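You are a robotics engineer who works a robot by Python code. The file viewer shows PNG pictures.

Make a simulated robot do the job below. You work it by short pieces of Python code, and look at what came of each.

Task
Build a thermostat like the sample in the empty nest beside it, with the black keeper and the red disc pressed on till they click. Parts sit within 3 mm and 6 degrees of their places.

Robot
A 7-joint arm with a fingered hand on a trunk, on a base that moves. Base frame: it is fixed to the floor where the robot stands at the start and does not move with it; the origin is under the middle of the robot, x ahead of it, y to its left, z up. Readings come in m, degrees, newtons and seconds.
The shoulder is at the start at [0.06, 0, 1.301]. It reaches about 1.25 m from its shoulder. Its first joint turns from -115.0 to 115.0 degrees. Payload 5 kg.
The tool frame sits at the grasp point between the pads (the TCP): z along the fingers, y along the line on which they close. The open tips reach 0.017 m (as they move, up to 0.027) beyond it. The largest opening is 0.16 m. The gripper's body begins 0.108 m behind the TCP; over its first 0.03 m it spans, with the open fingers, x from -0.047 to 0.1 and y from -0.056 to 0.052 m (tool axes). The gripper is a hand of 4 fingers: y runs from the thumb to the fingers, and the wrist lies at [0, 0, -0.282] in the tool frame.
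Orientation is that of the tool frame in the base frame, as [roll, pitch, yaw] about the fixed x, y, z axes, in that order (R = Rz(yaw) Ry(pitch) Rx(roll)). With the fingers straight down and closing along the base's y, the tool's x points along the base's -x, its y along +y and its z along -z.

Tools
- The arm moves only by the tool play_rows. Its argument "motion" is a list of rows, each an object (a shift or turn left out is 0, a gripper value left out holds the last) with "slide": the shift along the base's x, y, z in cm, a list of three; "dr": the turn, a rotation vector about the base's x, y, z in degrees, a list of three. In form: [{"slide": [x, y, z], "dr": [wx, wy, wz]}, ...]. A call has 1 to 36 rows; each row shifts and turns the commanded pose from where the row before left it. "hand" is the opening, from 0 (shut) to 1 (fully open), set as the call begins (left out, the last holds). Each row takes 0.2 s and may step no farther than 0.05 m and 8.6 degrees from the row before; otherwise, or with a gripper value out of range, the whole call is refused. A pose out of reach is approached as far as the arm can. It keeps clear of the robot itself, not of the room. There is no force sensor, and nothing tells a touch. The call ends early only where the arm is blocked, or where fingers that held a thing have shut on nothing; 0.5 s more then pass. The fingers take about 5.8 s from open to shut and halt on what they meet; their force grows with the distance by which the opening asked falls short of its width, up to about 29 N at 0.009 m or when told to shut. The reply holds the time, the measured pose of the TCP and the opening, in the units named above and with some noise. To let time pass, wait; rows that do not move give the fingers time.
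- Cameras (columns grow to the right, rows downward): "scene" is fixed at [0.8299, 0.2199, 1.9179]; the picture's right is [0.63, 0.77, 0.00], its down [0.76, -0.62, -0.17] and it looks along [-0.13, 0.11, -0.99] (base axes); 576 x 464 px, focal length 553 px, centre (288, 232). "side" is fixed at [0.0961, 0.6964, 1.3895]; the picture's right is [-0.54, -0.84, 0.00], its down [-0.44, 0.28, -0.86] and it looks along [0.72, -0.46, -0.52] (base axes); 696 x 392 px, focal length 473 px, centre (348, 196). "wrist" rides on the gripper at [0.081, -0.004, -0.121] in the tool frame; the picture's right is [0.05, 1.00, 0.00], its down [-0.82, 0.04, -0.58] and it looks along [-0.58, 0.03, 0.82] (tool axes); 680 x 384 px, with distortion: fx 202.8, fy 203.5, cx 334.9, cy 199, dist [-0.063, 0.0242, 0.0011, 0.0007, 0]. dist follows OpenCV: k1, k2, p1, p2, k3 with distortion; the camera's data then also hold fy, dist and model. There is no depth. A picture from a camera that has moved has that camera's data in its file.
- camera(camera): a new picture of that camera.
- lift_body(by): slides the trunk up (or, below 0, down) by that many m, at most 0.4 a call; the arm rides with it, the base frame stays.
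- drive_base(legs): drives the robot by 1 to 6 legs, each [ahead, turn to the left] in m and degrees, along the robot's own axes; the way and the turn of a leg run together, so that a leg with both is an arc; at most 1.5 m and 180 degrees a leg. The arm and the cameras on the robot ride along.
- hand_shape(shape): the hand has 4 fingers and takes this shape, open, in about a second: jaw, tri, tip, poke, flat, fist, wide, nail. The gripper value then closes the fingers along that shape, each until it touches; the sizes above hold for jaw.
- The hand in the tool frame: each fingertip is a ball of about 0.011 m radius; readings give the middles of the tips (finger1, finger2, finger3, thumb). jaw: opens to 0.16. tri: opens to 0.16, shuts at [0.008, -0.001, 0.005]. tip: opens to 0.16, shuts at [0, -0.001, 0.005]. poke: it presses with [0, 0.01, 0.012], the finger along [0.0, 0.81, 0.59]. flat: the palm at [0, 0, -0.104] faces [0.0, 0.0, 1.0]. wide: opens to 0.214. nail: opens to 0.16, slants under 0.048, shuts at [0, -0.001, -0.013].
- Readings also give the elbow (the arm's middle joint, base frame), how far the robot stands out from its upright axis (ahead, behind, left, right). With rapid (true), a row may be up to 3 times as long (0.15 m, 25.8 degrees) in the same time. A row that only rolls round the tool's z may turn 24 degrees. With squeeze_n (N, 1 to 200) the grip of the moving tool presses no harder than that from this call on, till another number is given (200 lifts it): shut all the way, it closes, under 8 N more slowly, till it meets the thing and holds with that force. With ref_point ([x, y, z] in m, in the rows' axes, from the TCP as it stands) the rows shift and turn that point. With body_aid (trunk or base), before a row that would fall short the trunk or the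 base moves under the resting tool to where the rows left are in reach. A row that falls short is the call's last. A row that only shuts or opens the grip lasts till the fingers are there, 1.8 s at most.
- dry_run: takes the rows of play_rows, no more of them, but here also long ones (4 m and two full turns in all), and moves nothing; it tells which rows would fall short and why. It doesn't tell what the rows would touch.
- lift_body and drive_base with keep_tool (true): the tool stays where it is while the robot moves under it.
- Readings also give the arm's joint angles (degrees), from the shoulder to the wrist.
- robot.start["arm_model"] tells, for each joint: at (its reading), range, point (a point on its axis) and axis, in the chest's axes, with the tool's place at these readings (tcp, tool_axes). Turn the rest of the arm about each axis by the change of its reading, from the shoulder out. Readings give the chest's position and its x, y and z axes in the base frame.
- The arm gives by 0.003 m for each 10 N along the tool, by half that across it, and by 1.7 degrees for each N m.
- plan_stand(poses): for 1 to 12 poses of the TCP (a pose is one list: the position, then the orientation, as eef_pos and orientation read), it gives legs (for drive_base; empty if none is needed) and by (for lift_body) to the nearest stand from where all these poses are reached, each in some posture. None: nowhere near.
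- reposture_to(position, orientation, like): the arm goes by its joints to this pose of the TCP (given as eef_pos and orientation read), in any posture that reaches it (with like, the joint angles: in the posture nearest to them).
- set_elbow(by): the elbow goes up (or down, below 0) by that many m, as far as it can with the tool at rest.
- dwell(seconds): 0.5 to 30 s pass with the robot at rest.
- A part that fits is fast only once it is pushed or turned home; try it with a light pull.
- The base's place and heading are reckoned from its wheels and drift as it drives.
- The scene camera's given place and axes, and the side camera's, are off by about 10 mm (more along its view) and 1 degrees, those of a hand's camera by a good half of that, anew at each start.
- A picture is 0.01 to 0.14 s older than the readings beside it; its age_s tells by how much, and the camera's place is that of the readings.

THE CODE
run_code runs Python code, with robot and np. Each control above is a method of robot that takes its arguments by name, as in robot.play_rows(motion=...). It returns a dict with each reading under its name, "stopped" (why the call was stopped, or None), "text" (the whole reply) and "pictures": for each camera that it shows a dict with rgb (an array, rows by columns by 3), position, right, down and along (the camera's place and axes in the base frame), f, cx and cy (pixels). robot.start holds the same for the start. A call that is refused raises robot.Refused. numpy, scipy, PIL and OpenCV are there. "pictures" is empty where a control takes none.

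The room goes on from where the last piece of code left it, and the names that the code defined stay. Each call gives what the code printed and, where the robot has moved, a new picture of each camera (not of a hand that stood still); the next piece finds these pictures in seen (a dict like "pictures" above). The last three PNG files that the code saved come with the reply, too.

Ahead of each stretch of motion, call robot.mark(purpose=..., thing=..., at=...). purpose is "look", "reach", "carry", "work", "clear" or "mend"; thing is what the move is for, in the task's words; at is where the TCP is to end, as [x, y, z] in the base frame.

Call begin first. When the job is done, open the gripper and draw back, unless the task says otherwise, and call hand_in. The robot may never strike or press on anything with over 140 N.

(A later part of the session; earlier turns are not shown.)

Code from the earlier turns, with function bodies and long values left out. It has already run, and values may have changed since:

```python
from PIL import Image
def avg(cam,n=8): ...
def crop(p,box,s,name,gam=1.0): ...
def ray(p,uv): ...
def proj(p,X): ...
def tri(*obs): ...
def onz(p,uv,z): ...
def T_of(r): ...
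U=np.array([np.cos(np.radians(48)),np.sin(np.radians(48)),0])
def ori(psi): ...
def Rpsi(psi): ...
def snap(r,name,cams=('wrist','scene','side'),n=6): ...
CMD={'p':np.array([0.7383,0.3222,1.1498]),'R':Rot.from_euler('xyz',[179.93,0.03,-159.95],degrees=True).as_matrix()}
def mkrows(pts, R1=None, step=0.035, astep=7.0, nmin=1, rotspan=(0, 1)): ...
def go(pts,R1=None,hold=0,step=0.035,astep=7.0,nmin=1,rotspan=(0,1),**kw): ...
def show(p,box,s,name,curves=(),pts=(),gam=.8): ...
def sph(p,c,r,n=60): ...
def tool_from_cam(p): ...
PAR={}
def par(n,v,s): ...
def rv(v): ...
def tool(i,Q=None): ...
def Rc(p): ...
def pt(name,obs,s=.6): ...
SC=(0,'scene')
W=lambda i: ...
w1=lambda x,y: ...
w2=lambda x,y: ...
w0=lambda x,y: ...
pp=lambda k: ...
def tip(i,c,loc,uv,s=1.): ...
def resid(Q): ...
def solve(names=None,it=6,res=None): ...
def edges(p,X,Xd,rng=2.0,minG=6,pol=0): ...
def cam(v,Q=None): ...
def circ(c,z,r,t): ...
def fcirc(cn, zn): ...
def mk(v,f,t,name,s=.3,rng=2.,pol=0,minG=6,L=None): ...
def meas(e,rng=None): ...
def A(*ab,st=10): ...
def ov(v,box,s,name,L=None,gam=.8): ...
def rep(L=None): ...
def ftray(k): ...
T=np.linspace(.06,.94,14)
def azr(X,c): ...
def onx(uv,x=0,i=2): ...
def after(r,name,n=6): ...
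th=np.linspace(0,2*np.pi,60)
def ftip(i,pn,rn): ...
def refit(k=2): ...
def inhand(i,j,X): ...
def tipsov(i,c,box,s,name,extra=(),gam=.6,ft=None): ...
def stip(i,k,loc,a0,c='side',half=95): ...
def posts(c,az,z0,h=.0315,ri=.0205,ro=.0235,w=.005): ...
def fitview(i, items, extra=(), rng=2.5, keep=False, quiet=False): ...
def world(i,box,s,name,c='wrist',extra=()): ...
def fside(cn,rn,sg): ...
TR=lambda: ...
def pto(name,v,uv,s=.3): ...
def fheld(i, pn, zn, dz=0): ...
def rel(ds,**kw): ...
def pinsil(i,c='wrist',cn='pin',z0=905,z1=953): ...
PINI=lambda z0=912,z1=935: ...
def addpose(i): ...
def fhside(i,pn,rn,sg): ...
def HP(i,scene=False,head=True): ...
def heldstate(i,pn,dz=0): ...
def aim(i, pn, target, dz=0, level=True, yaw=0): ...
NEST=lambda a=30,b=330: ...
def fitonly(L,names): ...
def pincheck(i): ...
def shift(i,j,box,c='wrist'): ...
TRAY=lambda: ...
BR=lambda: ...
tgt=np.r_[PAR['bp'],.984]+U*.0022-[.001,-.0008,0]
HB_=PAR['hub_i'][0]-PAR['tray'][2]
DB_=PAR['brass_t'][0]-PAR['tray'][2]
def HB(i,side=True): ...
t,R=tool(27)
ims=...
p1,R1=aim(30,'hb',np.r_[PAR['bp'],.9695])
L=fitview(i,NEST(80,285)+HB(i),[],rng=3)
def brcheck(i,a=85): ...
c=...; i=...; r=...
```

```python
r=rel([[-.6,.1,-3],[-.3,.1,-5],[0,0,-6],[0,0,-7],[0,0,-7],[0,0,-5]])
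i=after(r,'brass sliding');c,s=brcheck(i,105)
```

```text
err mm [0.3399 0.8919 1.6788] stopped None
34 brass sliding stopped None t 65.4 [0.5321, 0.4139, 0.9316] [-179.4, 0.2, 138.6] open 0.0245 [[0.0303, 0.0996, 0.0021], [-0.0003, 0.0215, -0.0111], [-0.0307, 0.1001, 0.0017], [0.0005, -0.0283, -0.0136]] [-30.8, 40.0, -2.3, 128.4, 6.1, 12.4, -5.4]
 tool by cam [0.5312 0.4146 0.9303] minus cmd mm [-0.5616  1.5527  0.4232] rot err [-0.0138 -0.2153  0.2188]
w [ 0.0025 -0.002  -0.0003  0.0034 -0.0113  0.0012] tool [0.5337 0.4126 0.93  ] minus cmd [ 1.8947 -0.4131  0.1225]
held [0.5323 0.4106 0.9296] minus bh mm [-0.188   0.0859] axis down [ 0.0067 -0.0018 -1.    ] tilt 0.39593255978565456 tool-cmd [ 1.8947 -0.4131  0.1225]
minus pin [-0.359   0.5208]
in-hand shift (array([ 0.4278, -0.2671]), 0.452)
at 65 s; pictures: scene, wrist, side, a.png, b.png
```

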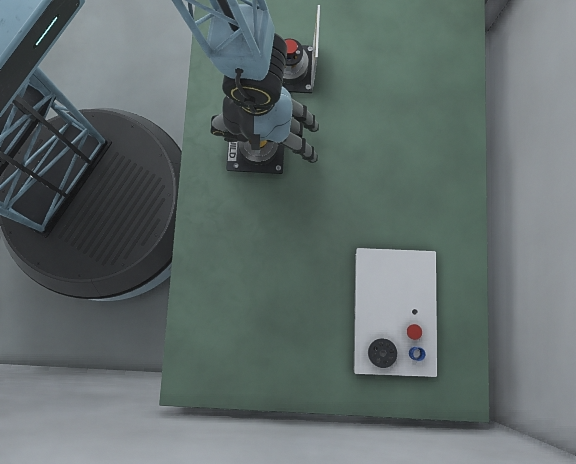

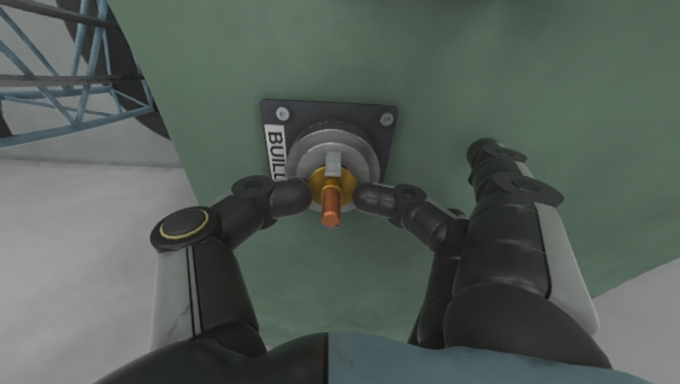

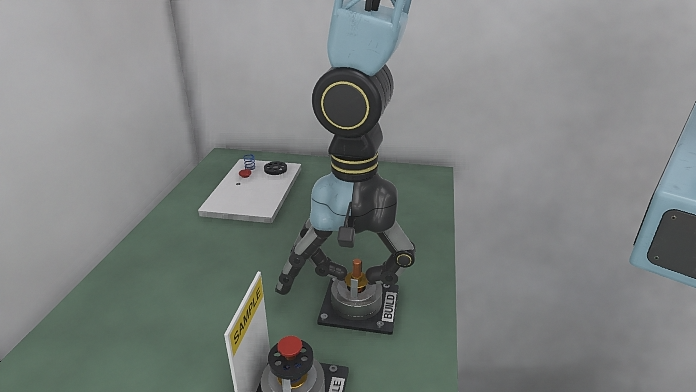

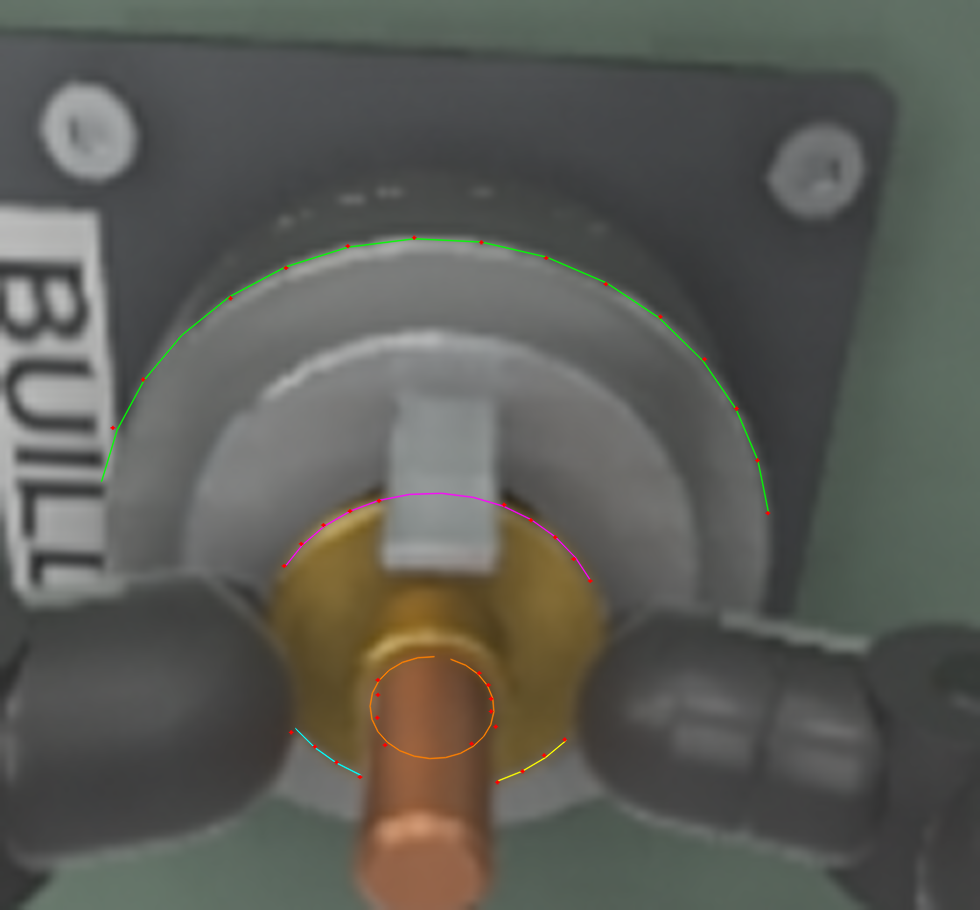

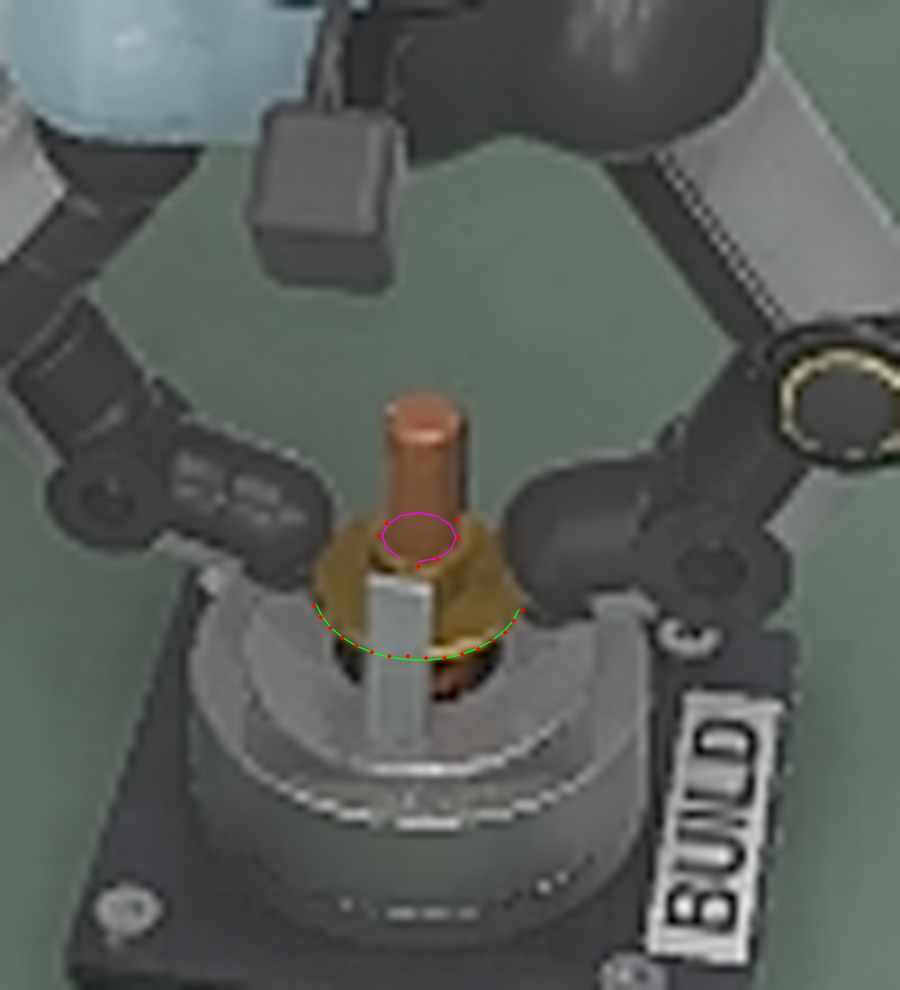

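```python
r=rel([[0,0,-4],[0,0,-5],[0,0,-2.4]])
robot.mark(purpose='clear',thing='brass valve',at=[0.57,0.416,1.005])
r=robot.play_rows(motion=[{'slide':[0,0,0]}],hand=.042/.16)
i=after(r,'brass released')
a=show(cam(W(i)),(270,110,410,250),5,'a.png')
r=go([CMD['p']+[0,0,.075],[0.57,0.416,1.01]],Rpsi(48.4),step=.028,rotspan=(.6,1))
i=after(r,'clear of brass')
par('bb',PAR['bh'],1);par('bb_t',[.9185,.0177],[1,.0001])
L=fitview(i,NEST(0,350)+[(fcirc('bb','bb_t'),A(-150,-45,45,150),'bb'),(fcirc('bb','bb_t'),A(-150,-45,45,130),'bb',(i,'side')),(fcirc('bp','bp_t'),A(-100,100,st=16),'bp_t'),(fcirc('bp','bp_t'),A(-80,80,st=20),'bp_t',(i,'side'))],['bb','bb_t','bp'],rng=3)
b=ov(W(i),(240,45,380,185),5,'a.png',L);Image.fromarray(np.hstack([a,b])).save('a.png');ov((i,'side'),(310,235,410,335),9,'b.png',L)
ims=[show(cam(W(3)),(250,220,300,275),11,'c.png'),show(cam(W(15)),(307,197,357,252),11,'c.png'),show(cam((24,'side')),(225,135,275,190),11,'c.png')];Image.fromarray(np.hstack(ims)).save('c.png')
```

```text
err mm [-0.1601 -0.3081  0.0788] stopped None
35 brass released stopped None t 68.0 [0.5317, 0.413, 0.9185] [-179.3, 0.2, 138.5] open 0.0404 [[0.0296, 0.1243, -0.014], [0.0009, 0.0308, -0.0103], [-0.0304, 0.121, -0.0118], [0.0002, -0.0344, -0.014]] [-30.6, 41.5, -2.1, 128.0, 6.2, 11.3, -5.4]
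 tool by cam [0.5331 0.414  0.9184] minus cmd mm [ 1.3046  1.0035 -0.1379] rot err [-0.0671 -0.2065  0.0923]
rows 6 err mm [-0.6  0.6 -1.1] stopped None
36 clear of brass stopped None t 69.7 [0.5694, 0.4166, 1.0089] [180.0, 0.2, 138.5] open 0.0405 [[0.0296, 0.125, -0.015], [0.0009, 0.0308, -0.0103], [-0.0301, 0.1193, -0.0101], [0.0002, -0.0344, -0.014]] [-29.4, 31.9, -4.1, 126.0, 5.5, 22.2, -7.8]
 tool by cam [0.5689 0.4167 1.0084] minus cmd mm [-1.1342  0.7428 -1.6178] rot err [-0.2224 -0.2575  0.2386]
(36, 'wrist') nest_o 34 / 36 med -0.08 rms 0.24
(36, 'wrist') bb 19 / 22 med 0.10 rms 0.21
(36, 'side') bb 20 / 20 med 0.19 rms 0.29
(36, 'wrist') bp_t 13 / 13 med 0.10 rms 0.25
(36, 'side') bp_t 9 / 9 med 0.06 rms 0.21
w [ 0.0012 -0.0005  0.001  -0.0014  0.0005  0.0034] tool [0.5701 0.4163 1.0094] minus cmd [ 0.0937  0.2741 -0.5927]
bb [0.5318 0.4105] [0.0002 0.0002]
bb_t [0.9176 0.0179] [0.0004 0.0001]
bp [0.5323 0.4107] [0.0002 0.0002]
at 70 s; pictures: scene, wrist, side, a.png, b.png, c.png
```

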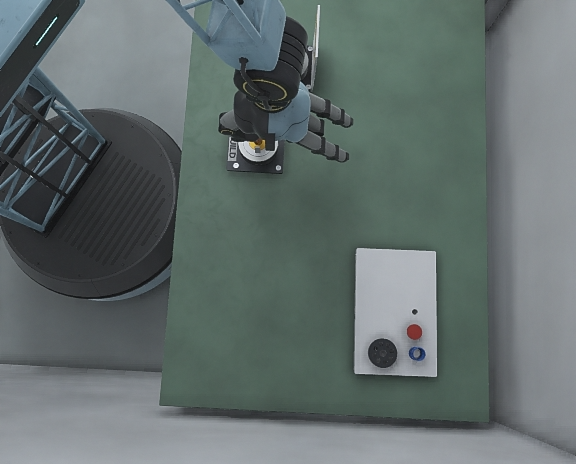

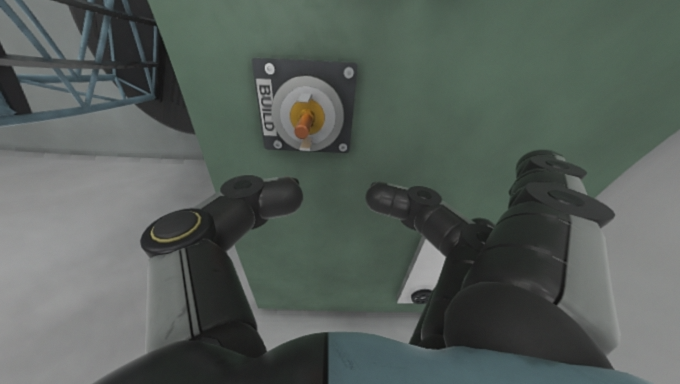

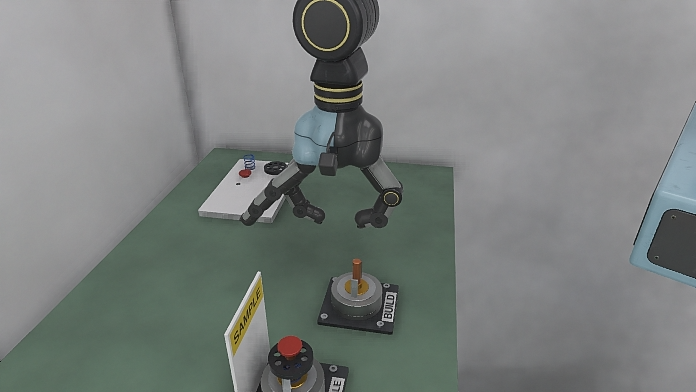

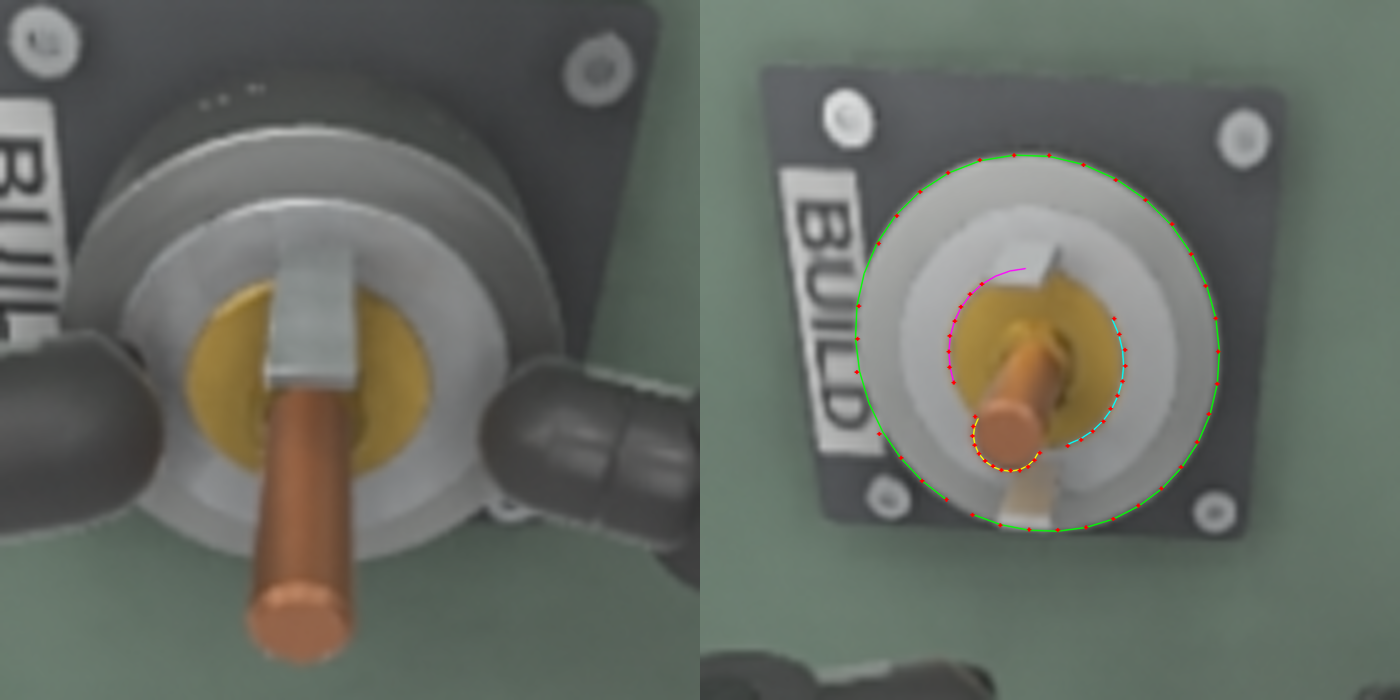

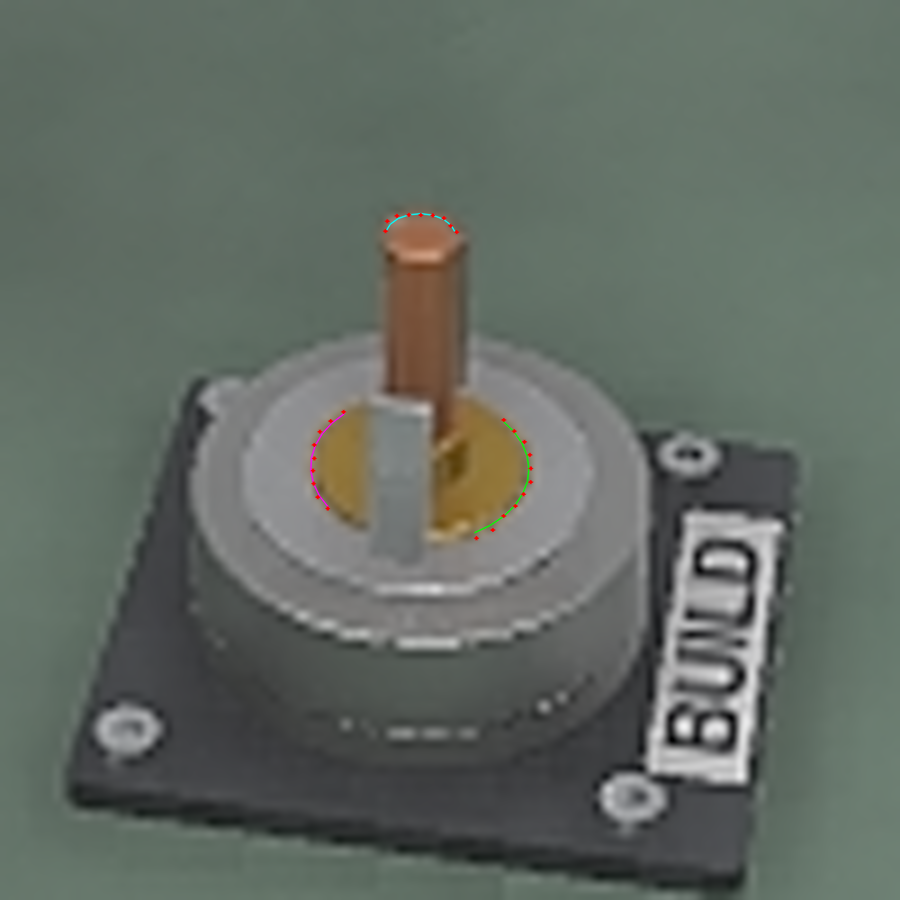

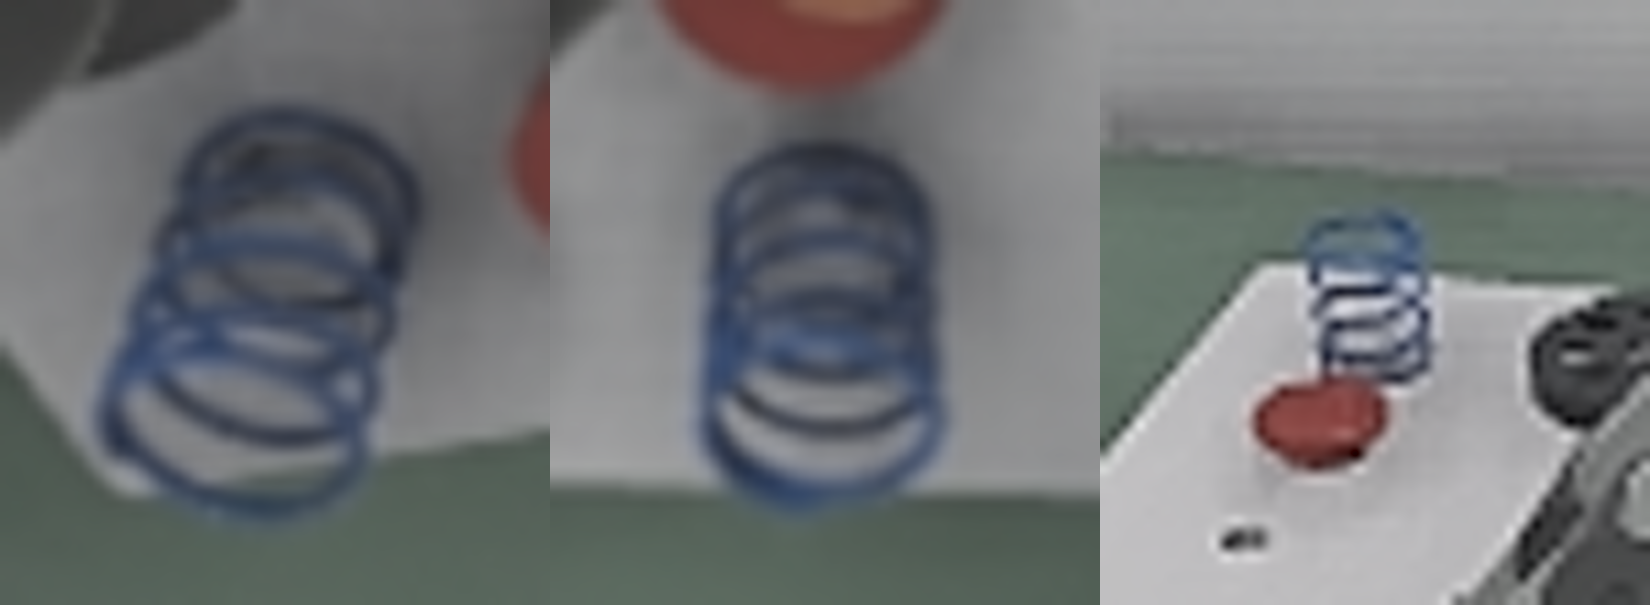

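```python
X,_=tri((cam(W(3)),(250+235/11,220+425/11)),(cam(W(15)),(307+272/11,197+412/11)));print(X)
par('spr',X[:2],1);par('spr_t',[X[2],.013],1);par('spr_b',[.8935,.013],[.0003,1]);L=[]
for vv in [W(2),W(3),W(14),W(15),SC,(24,'side'),W(26)]:
    mk(vv,fcirc('spr','spr_t'),A(-80,80,st=16),'t',L=L,s=.4,rng=1.5,pol=np.array([1,.7,-.2])*1.0)
for vv in [W(2),W(3),W(14),W(15),SC]:
    mk(vv,fcirc('spr','spr_b'),A(100,260,st=16),'b',L=L,s=.4,rng=1.5,pol=np.array([1,.7,-.2])*1.0)
e=L[0];print(((e['uv']-proj(cam(e['v']),X))*e['n']).sum(1))
if ((e['uv']-proj(cam(e['v']),X))*e['n']).sum(1).mean()<0:
    for e in L: e['pol']=-e['pol'];meas(e,2)
SPOL=L[0]['pol']
fitonly(L,['spr','spr_t','spr_b'])
ims=[ov(W(3),(250,220,300,275),11,'c.png',L),ov(W(15),(307,197,357,252),11,'c.png',L),ov(SC,(392,325,442,380),11,'c.png',L)];Image.fromarray(np.hstack(ims)).save('a.png')
ims=[show(cam(W(28)),(292,275,392,330),14,'c.png',gam=.5),show(cam(W(9)),(310,190,410,245),14,'c.png',gam=.5)];Image.fromarray(np.vstack(ims)).save('b.png')
```

```text
[1.0187 0.3876 0.9198]
[-5.5954]
(2, 'wrist') t 11 / 11 med 0.38 rms 0.34
(3, 'wrist') t 11 / 11 med 0.05 rms 0.30
(14, 'wrist') t 11 / 11 med 0.15 rms 0.25
(15, 'wrist') t 11 / 11 med -0.35 rms 0.34
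(0, 'scene') t 11 / 11 med -0.12 rms 0.19
(24, 'side') t 11 / 11 med 0.10 rms 0.23
(26, 'wrist') t 11 / 11 med -0.15 rms 0.46
(2, 'wrist') b 11 / 11 med 0.21 rms 0.22
(3, 'wrist') b 11 / 11 med -0.08 rms 0.20
(14, 'wrist') b 11 / 11 med 0.02 rms 0.12
(15, 'wrist') b 11 / 11 med 0.05 rms 0.08
(0, 'scene') b 11 / 11 med -0.11 rms 0.16
spr [1.0184 0.3876] [0.0001 0.0001]
spr_t [0.9212 0.0118] [0.0002 0.0001]
spr_b [0.8932 0.0117] [0.0002 0.0001]
at 70 s; pictures: a.png, c.png, b.png
```

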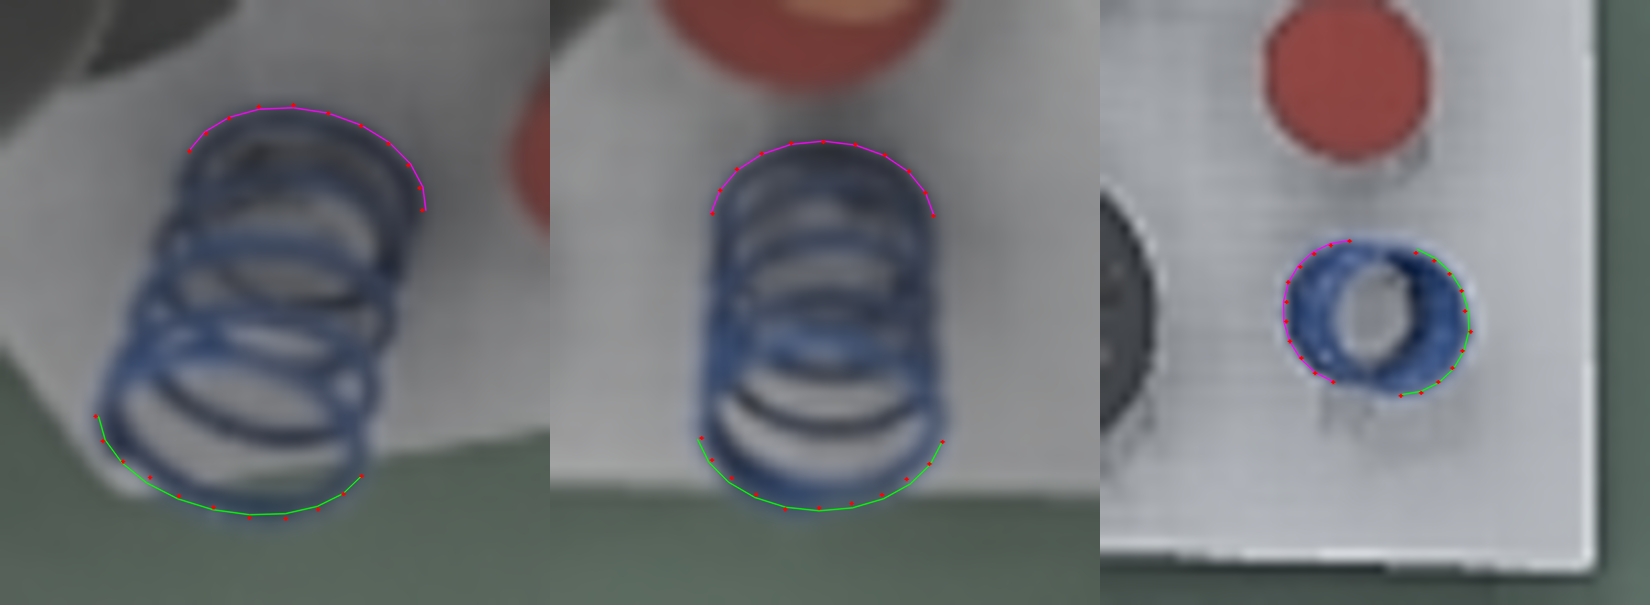

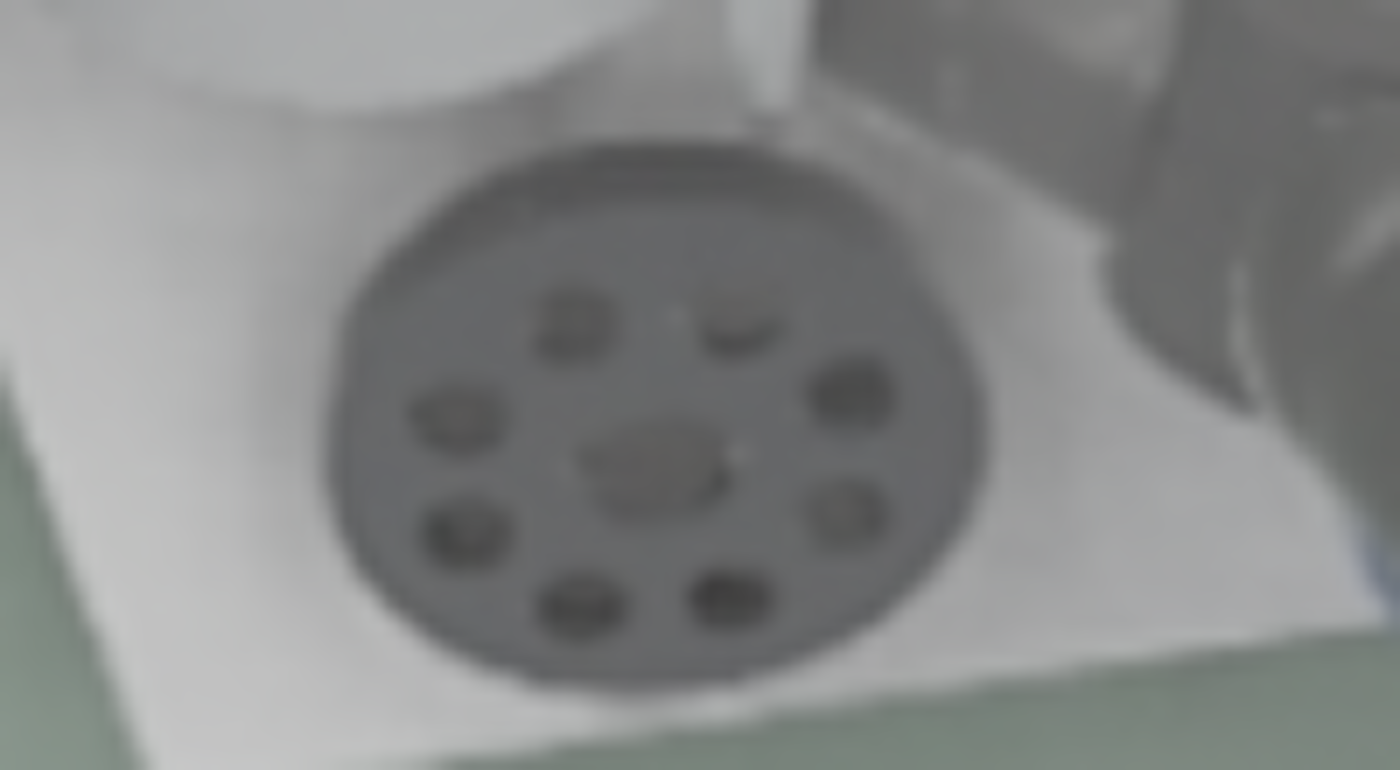

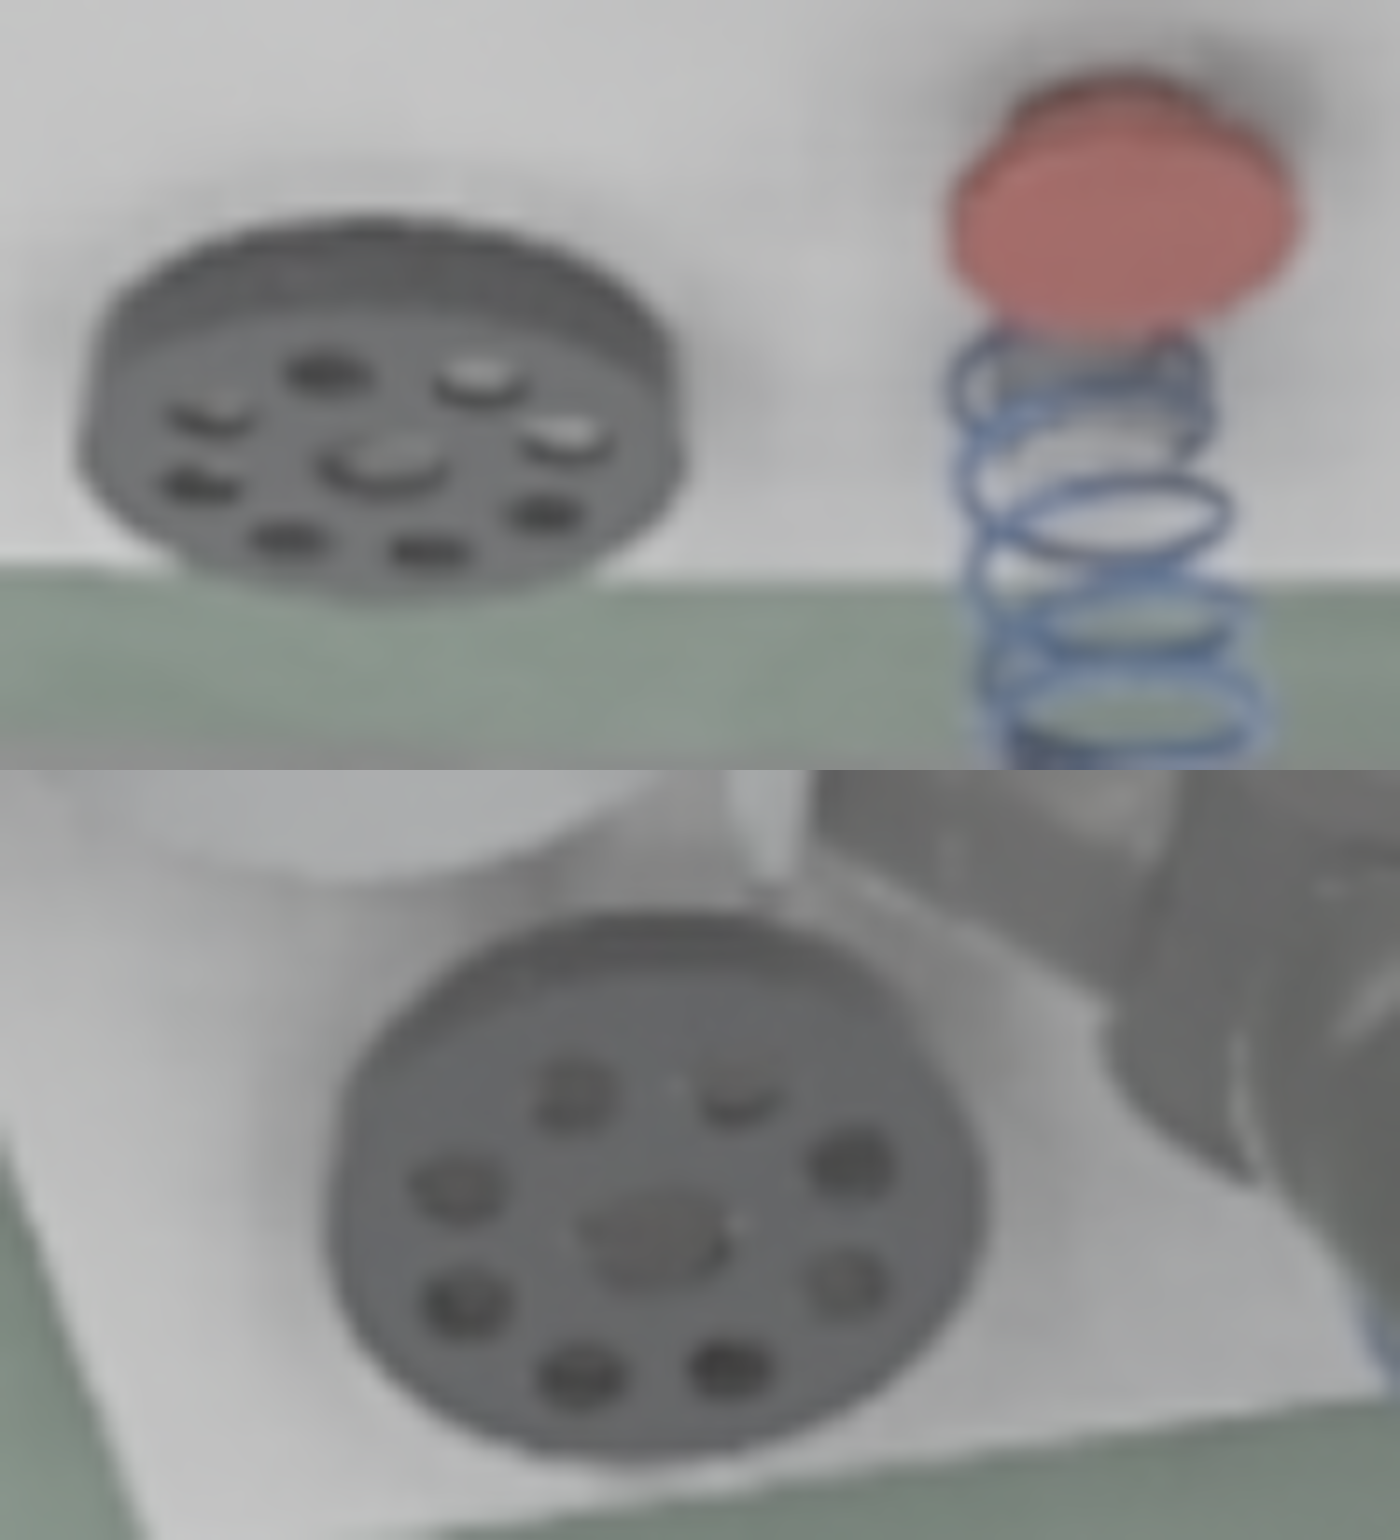

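```python
Rs=Rpsi(95)@rv([-3.5,0,0]);PN=np.array([0,-.0005,-.0125])
gs=np.r_[PAR['spr'],.9135]-Rs@PN;print(gs)
robot.mark(purpose='reach',thing='blue spring',at=[float(x) for x in gs])
r=go([gs+[-.03,.003,.075],gs+[0,0,.032]],Rs,step=.042,astep=8,hand=.034/.16)
i=after(r,'over spring')
SPR=lambda:[(fcirc('red','red_t'),A(-100,100,st=15),'red'),(fcirc('keep','keep_b'),A(100,260),'keep_b'),(ftray(1),.35+T*.35,'tray1')]
L=fitview(i,SPR()+[(fcirc('keep','keep_t'),A(-80,80),'keep_t')],rng=3)
t,R=tool(i);print('spring - pinch',(np.r_[PAR['spr'],.9135]-t-R@PN)*1000)
p=cam(W(i));a=ov(W(i),(200,70,500,260),4,'a.png',L)
show(p,(280,130,390,220),8,'b.png',[proj(p,circ(PAR['spr'],*PAR[z],th)) for z in ('spr_t','spr_b')]);
```

```text
[1.0183 0.3888 0.9011]
rows 15 err mm [0.8013 0.0545 0.4462] stopped None
37 over spring stopped None t 73.3 [1.0191, 0.3889, 0.9335] [176.4, -0.1, -174.8] open 0.0345 [[0.0297, 0.1248, -0.0151], [0.0008, 0.0271, -0.0118], [-0.0299, 0.1256, -0.0156], [0.0004, -0.03, -0.0144]] [3.5, 67.6, 11.0, 59.5, -8.4, 52.7, -69.3]
 tool by cam [1.0193 0.3894 0.933 ] minus cmd mm [ 1.0179  0.535  -0.0215] rot err [0.0281 0.0874 0.1193]
(37, 'wrist') red 14 / 14 med 0.13 rms 0.17
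(37, 'wrist') keep_b 15 / 17 med 0.10 rms 0.42
(37, 'wrist') tray1 14 / 14 med 0.10 rms 0.13
(37, 'wrist') keep_t 17 / 17 med 0.08 rms 0.17
w [-0.0009  0.0005 -0.0004  0.0822 -0.0087 -0.0318] tool [1.0184 0.3899 0.9326] minus cmd [ 0.0833  1.0195 -0.4192]
spring - pinch [ -0.1023  -0.9957 -31.5782]
at 73 s; pictures: scene, wrist, side, a.png, b.png
```

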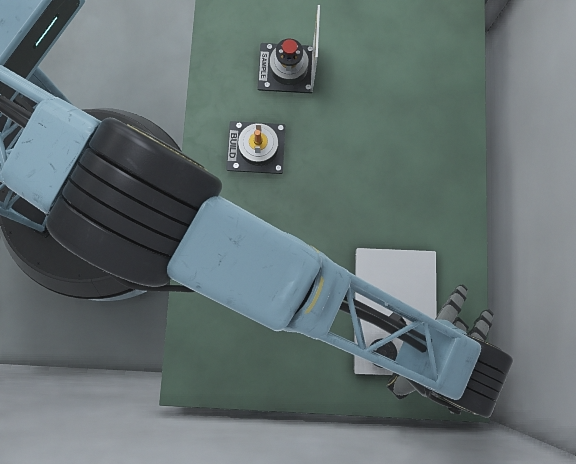

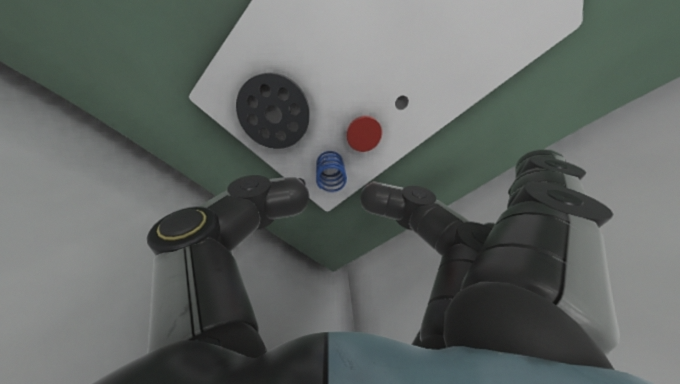

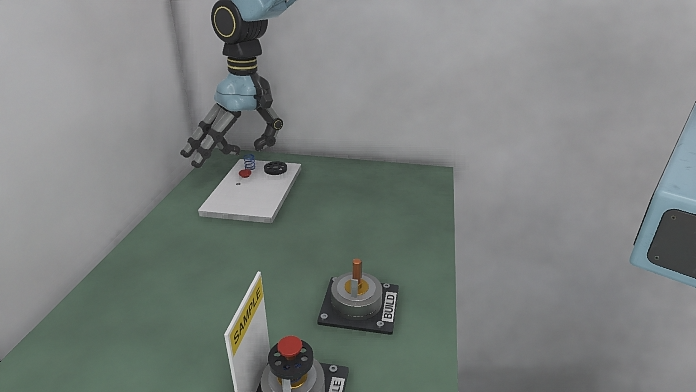

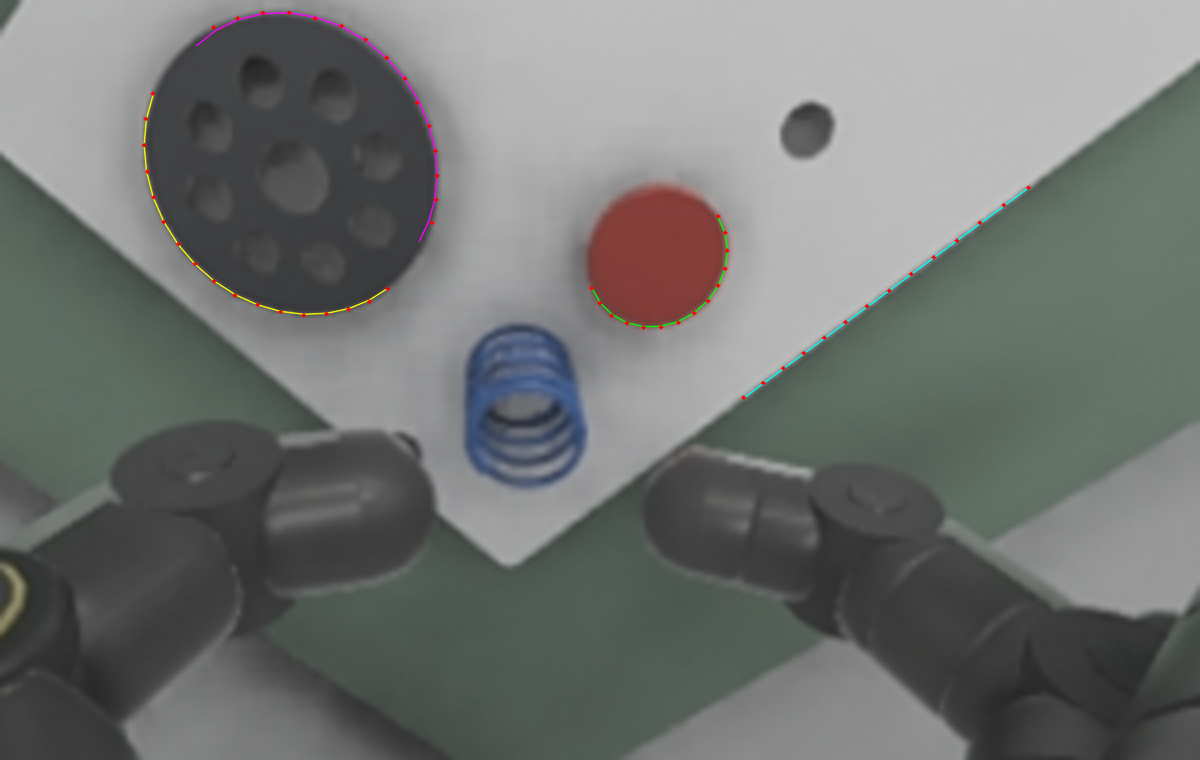

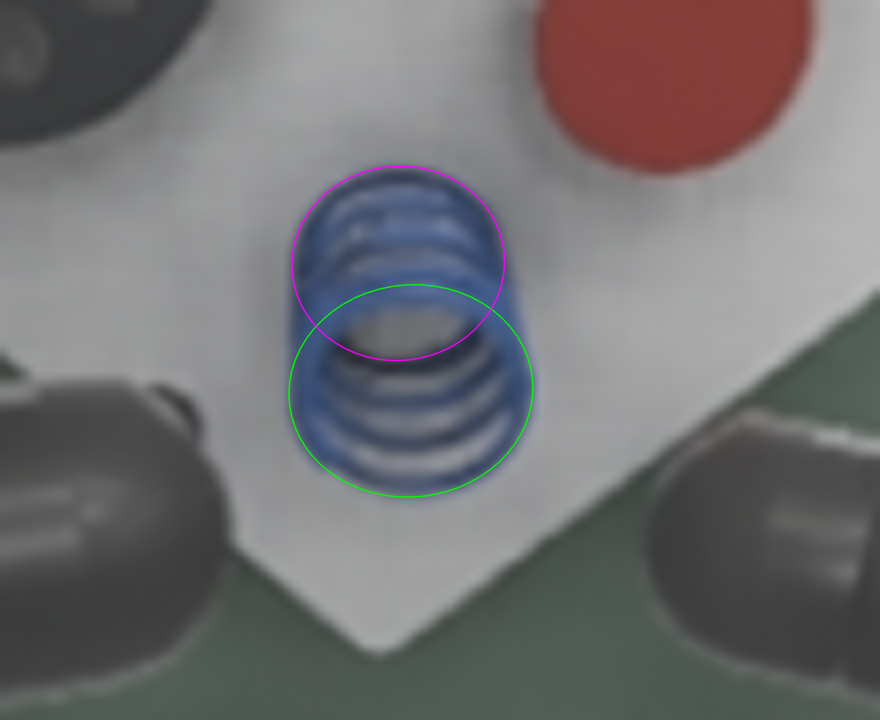

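```python
hs=[azr(onz(cam(W(37)),(200+x/4,70+y/4),PAR['keep_t'][0]),PAR['keep']) for x,y in [(261,82),(333,95),(379,157),(371,227),(323,263),(258,253),(210,197),(210,126)]]
print(hs,np.mean([h[0]%45 for h in hs]))
r=go([CMD['p']+[0,-.0008,-.0318]],step=.012)
i=after(r,'at spring')
L=fitview(i,SPR()[:2]+[(fcirc('keep','keep_t'),A(-80,80),'keep_t')],rng=3,quiet=True)
t,R=tool(i);print('spring - pinch (tool)',(R.T@(np.r_[PAR['spr'],.9135]-t)-PN)*1000)
p=cam(W(i));show(p,(260,130,410,240),7,'b.png',[proj(p,circ(PAR['spr'],*PAR[z],th)) for z in ('spr_t','spr_b')]);
```

```text
[(np.float64(-162.8), np.float64(16.2)), (np.float64(153.7), np.float64(16.4)), (np.float64(109.3), np.float64(16.3)), (np.float64(62.9), np.float64(16.0)), (np.float64(19.2), np.float64(16.0)), (np.float64(-25.8), np.float64(15.9)), (np.float64(-72.5), np.float64(15.7)), (np.float64(-118.3), np.float64(15.8))] 18.212499999999995
rows 4 err mm [ 0.6013 -0.3455  0.8462] stopped None
38 at spring stopped None t 74.5 [1.0189, 0.3877, 0.9021] [176.4, 0.0, -174.9] open 0.0345 [[0.0297, 0.1248, -0.0151], [0.0008, 0.0271, -0.0118], [-0.0299, 0.1256, -0.0156], [0.0004, -0.03, -0.0144]] [3.5, 70.0, 10.8, 58.9, -8.6, 51.0, -69.4]
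 tool by cam [1.0192 0.3879 0.9007] minus cmd mm [ 0.9426 -0.1025 -0.5972] rot err [ 0.1067 -0.0563  0.0455]
w [-0.0012  0.0002  0.      0.0198  0.0037  0.0436] tool [1.0181 0.3882 0.9007] minus cmd [-0.2293  0.1264 -0.5586]
spring - pinch (tool) [-0.3004  0.6984 -0.3175]
at 74 s; pictures: scene, wrist, side, b.png
```

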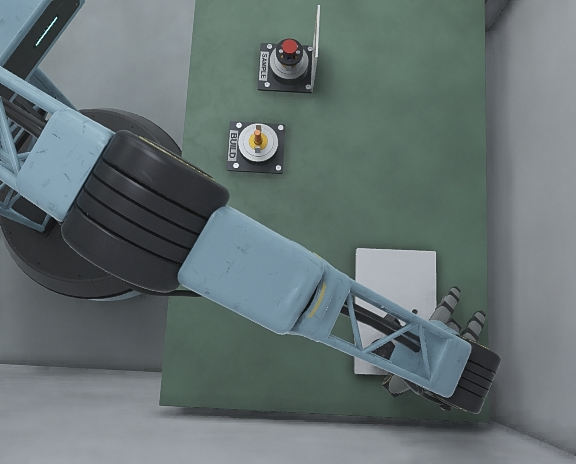

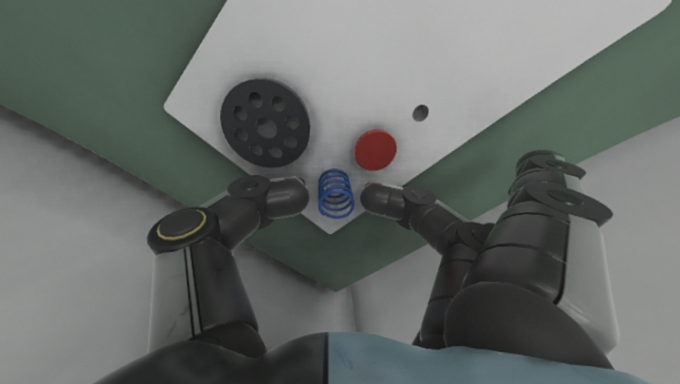

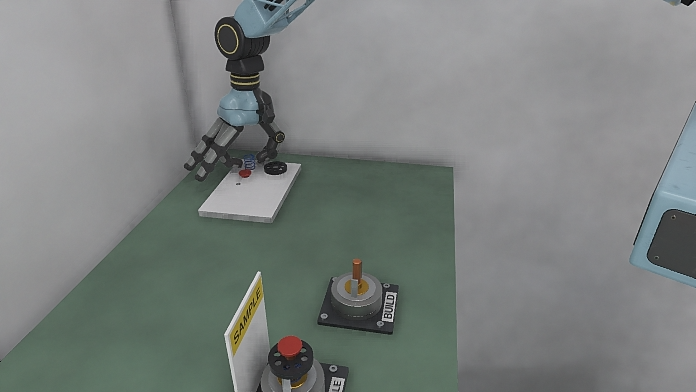

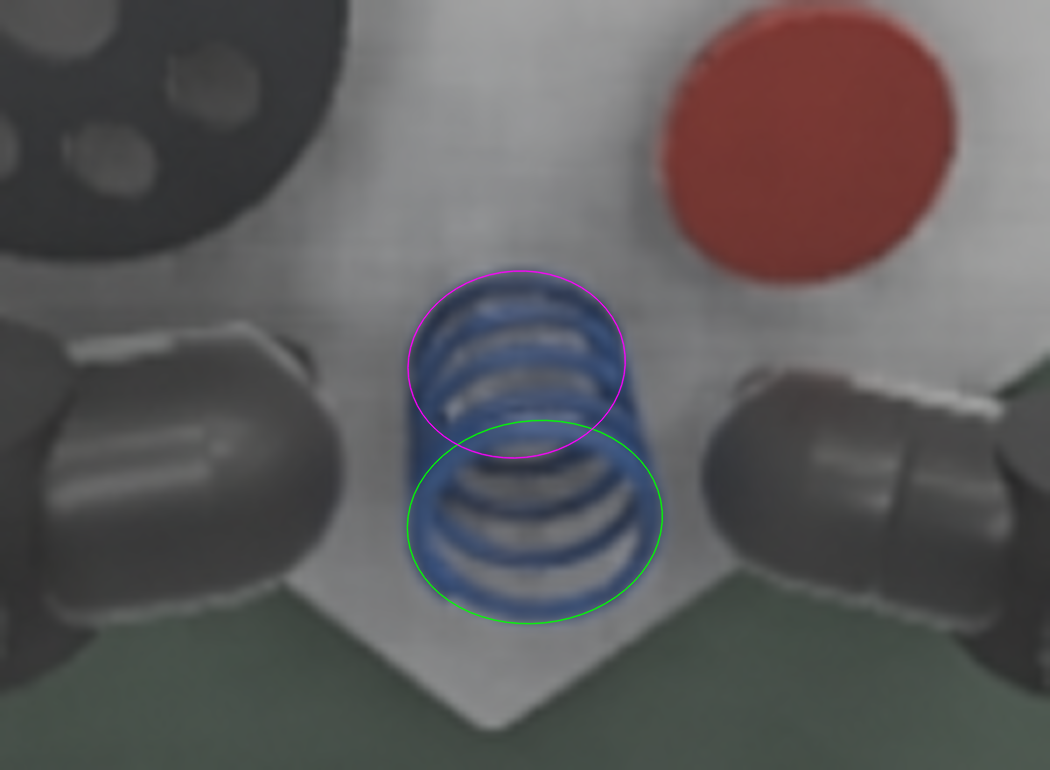

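```python
r=robot.play_rows(motion=[{'slide':[0,0,0]}],hand=0,squeeze_n=4)
i=after(r,'spring gripped')
SX=lambda i:[proj(cam(W(i)),inhand(i,38,circ(PAR['spr'],*PAR[z],th))) for z in ('spr_t','spr_b')]
a=show(cam(W(i)),(280,140,390,240),6,'a.png',SX(i))
if 0.017<r['opening']<0.025:
    robot.mark(purpose='carry',thing='blue spring',at=[0.5325,0.41,0.927])
    r=rel([[0,0,3],[0,0,6],[0,0,8],[0,0,8],[0,0,5]])
    i=after(r,'spring lifted')
b=show(cam(W(i)),(280,140,390,240),6,'a.png',SX(i));Image.fromarray(np.hstack([a,b])).save('a.png');show(cam((i,'side')),(200,100,310,200),9,'b.png');
```

```text
39 spring gripped stopped None t 76.0 [1.0191, 0.3879, 0.902] [176.4, 0.0, -174.9] open 0.0187 [[0.0292, 0.1121, -0.0041], [0.0001, 0.0185, -0.0108], [-0.0299, 0.1136, -0.0052], [-0.0006, -0.0241, -0.0145]] [3.5, 70.0, 10.8, 58.9, -8.6, 50.9, -69.4]
 tool by cam [1.0194 0.3882 0.9006] minus cmd mm [ 1.1009  0.125  -0.6544] rot err [ 0.1178 -0.0845  0.0484]
err mm [-1.1987  0.1545  1.2462] stopped None
40 spring lifted stopped None t 77.4 [1.0171, 0.3882, 0.9325] [176.4, 0.0, -174.9] open 0.0188 [[0.0299, 0.1053, -0.0014], [0.0005, 0.0194, -0.0121], [-0.0301, 0.1064, -0.0008], [-0.0006, -0.0241, -0.0145]] [3.7, 67.4, 11.1, 60.1, -8.5, 52.3, -69.2]
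 tool by cam [1.018  0.3881 0.9318] minus cmd mm [-0.2521  0.084   0.5706] rot err [ 0.1133 -0.1036  0.0258]
at 77 s; pictures: scene, wrist, side, a.png, b.png
```

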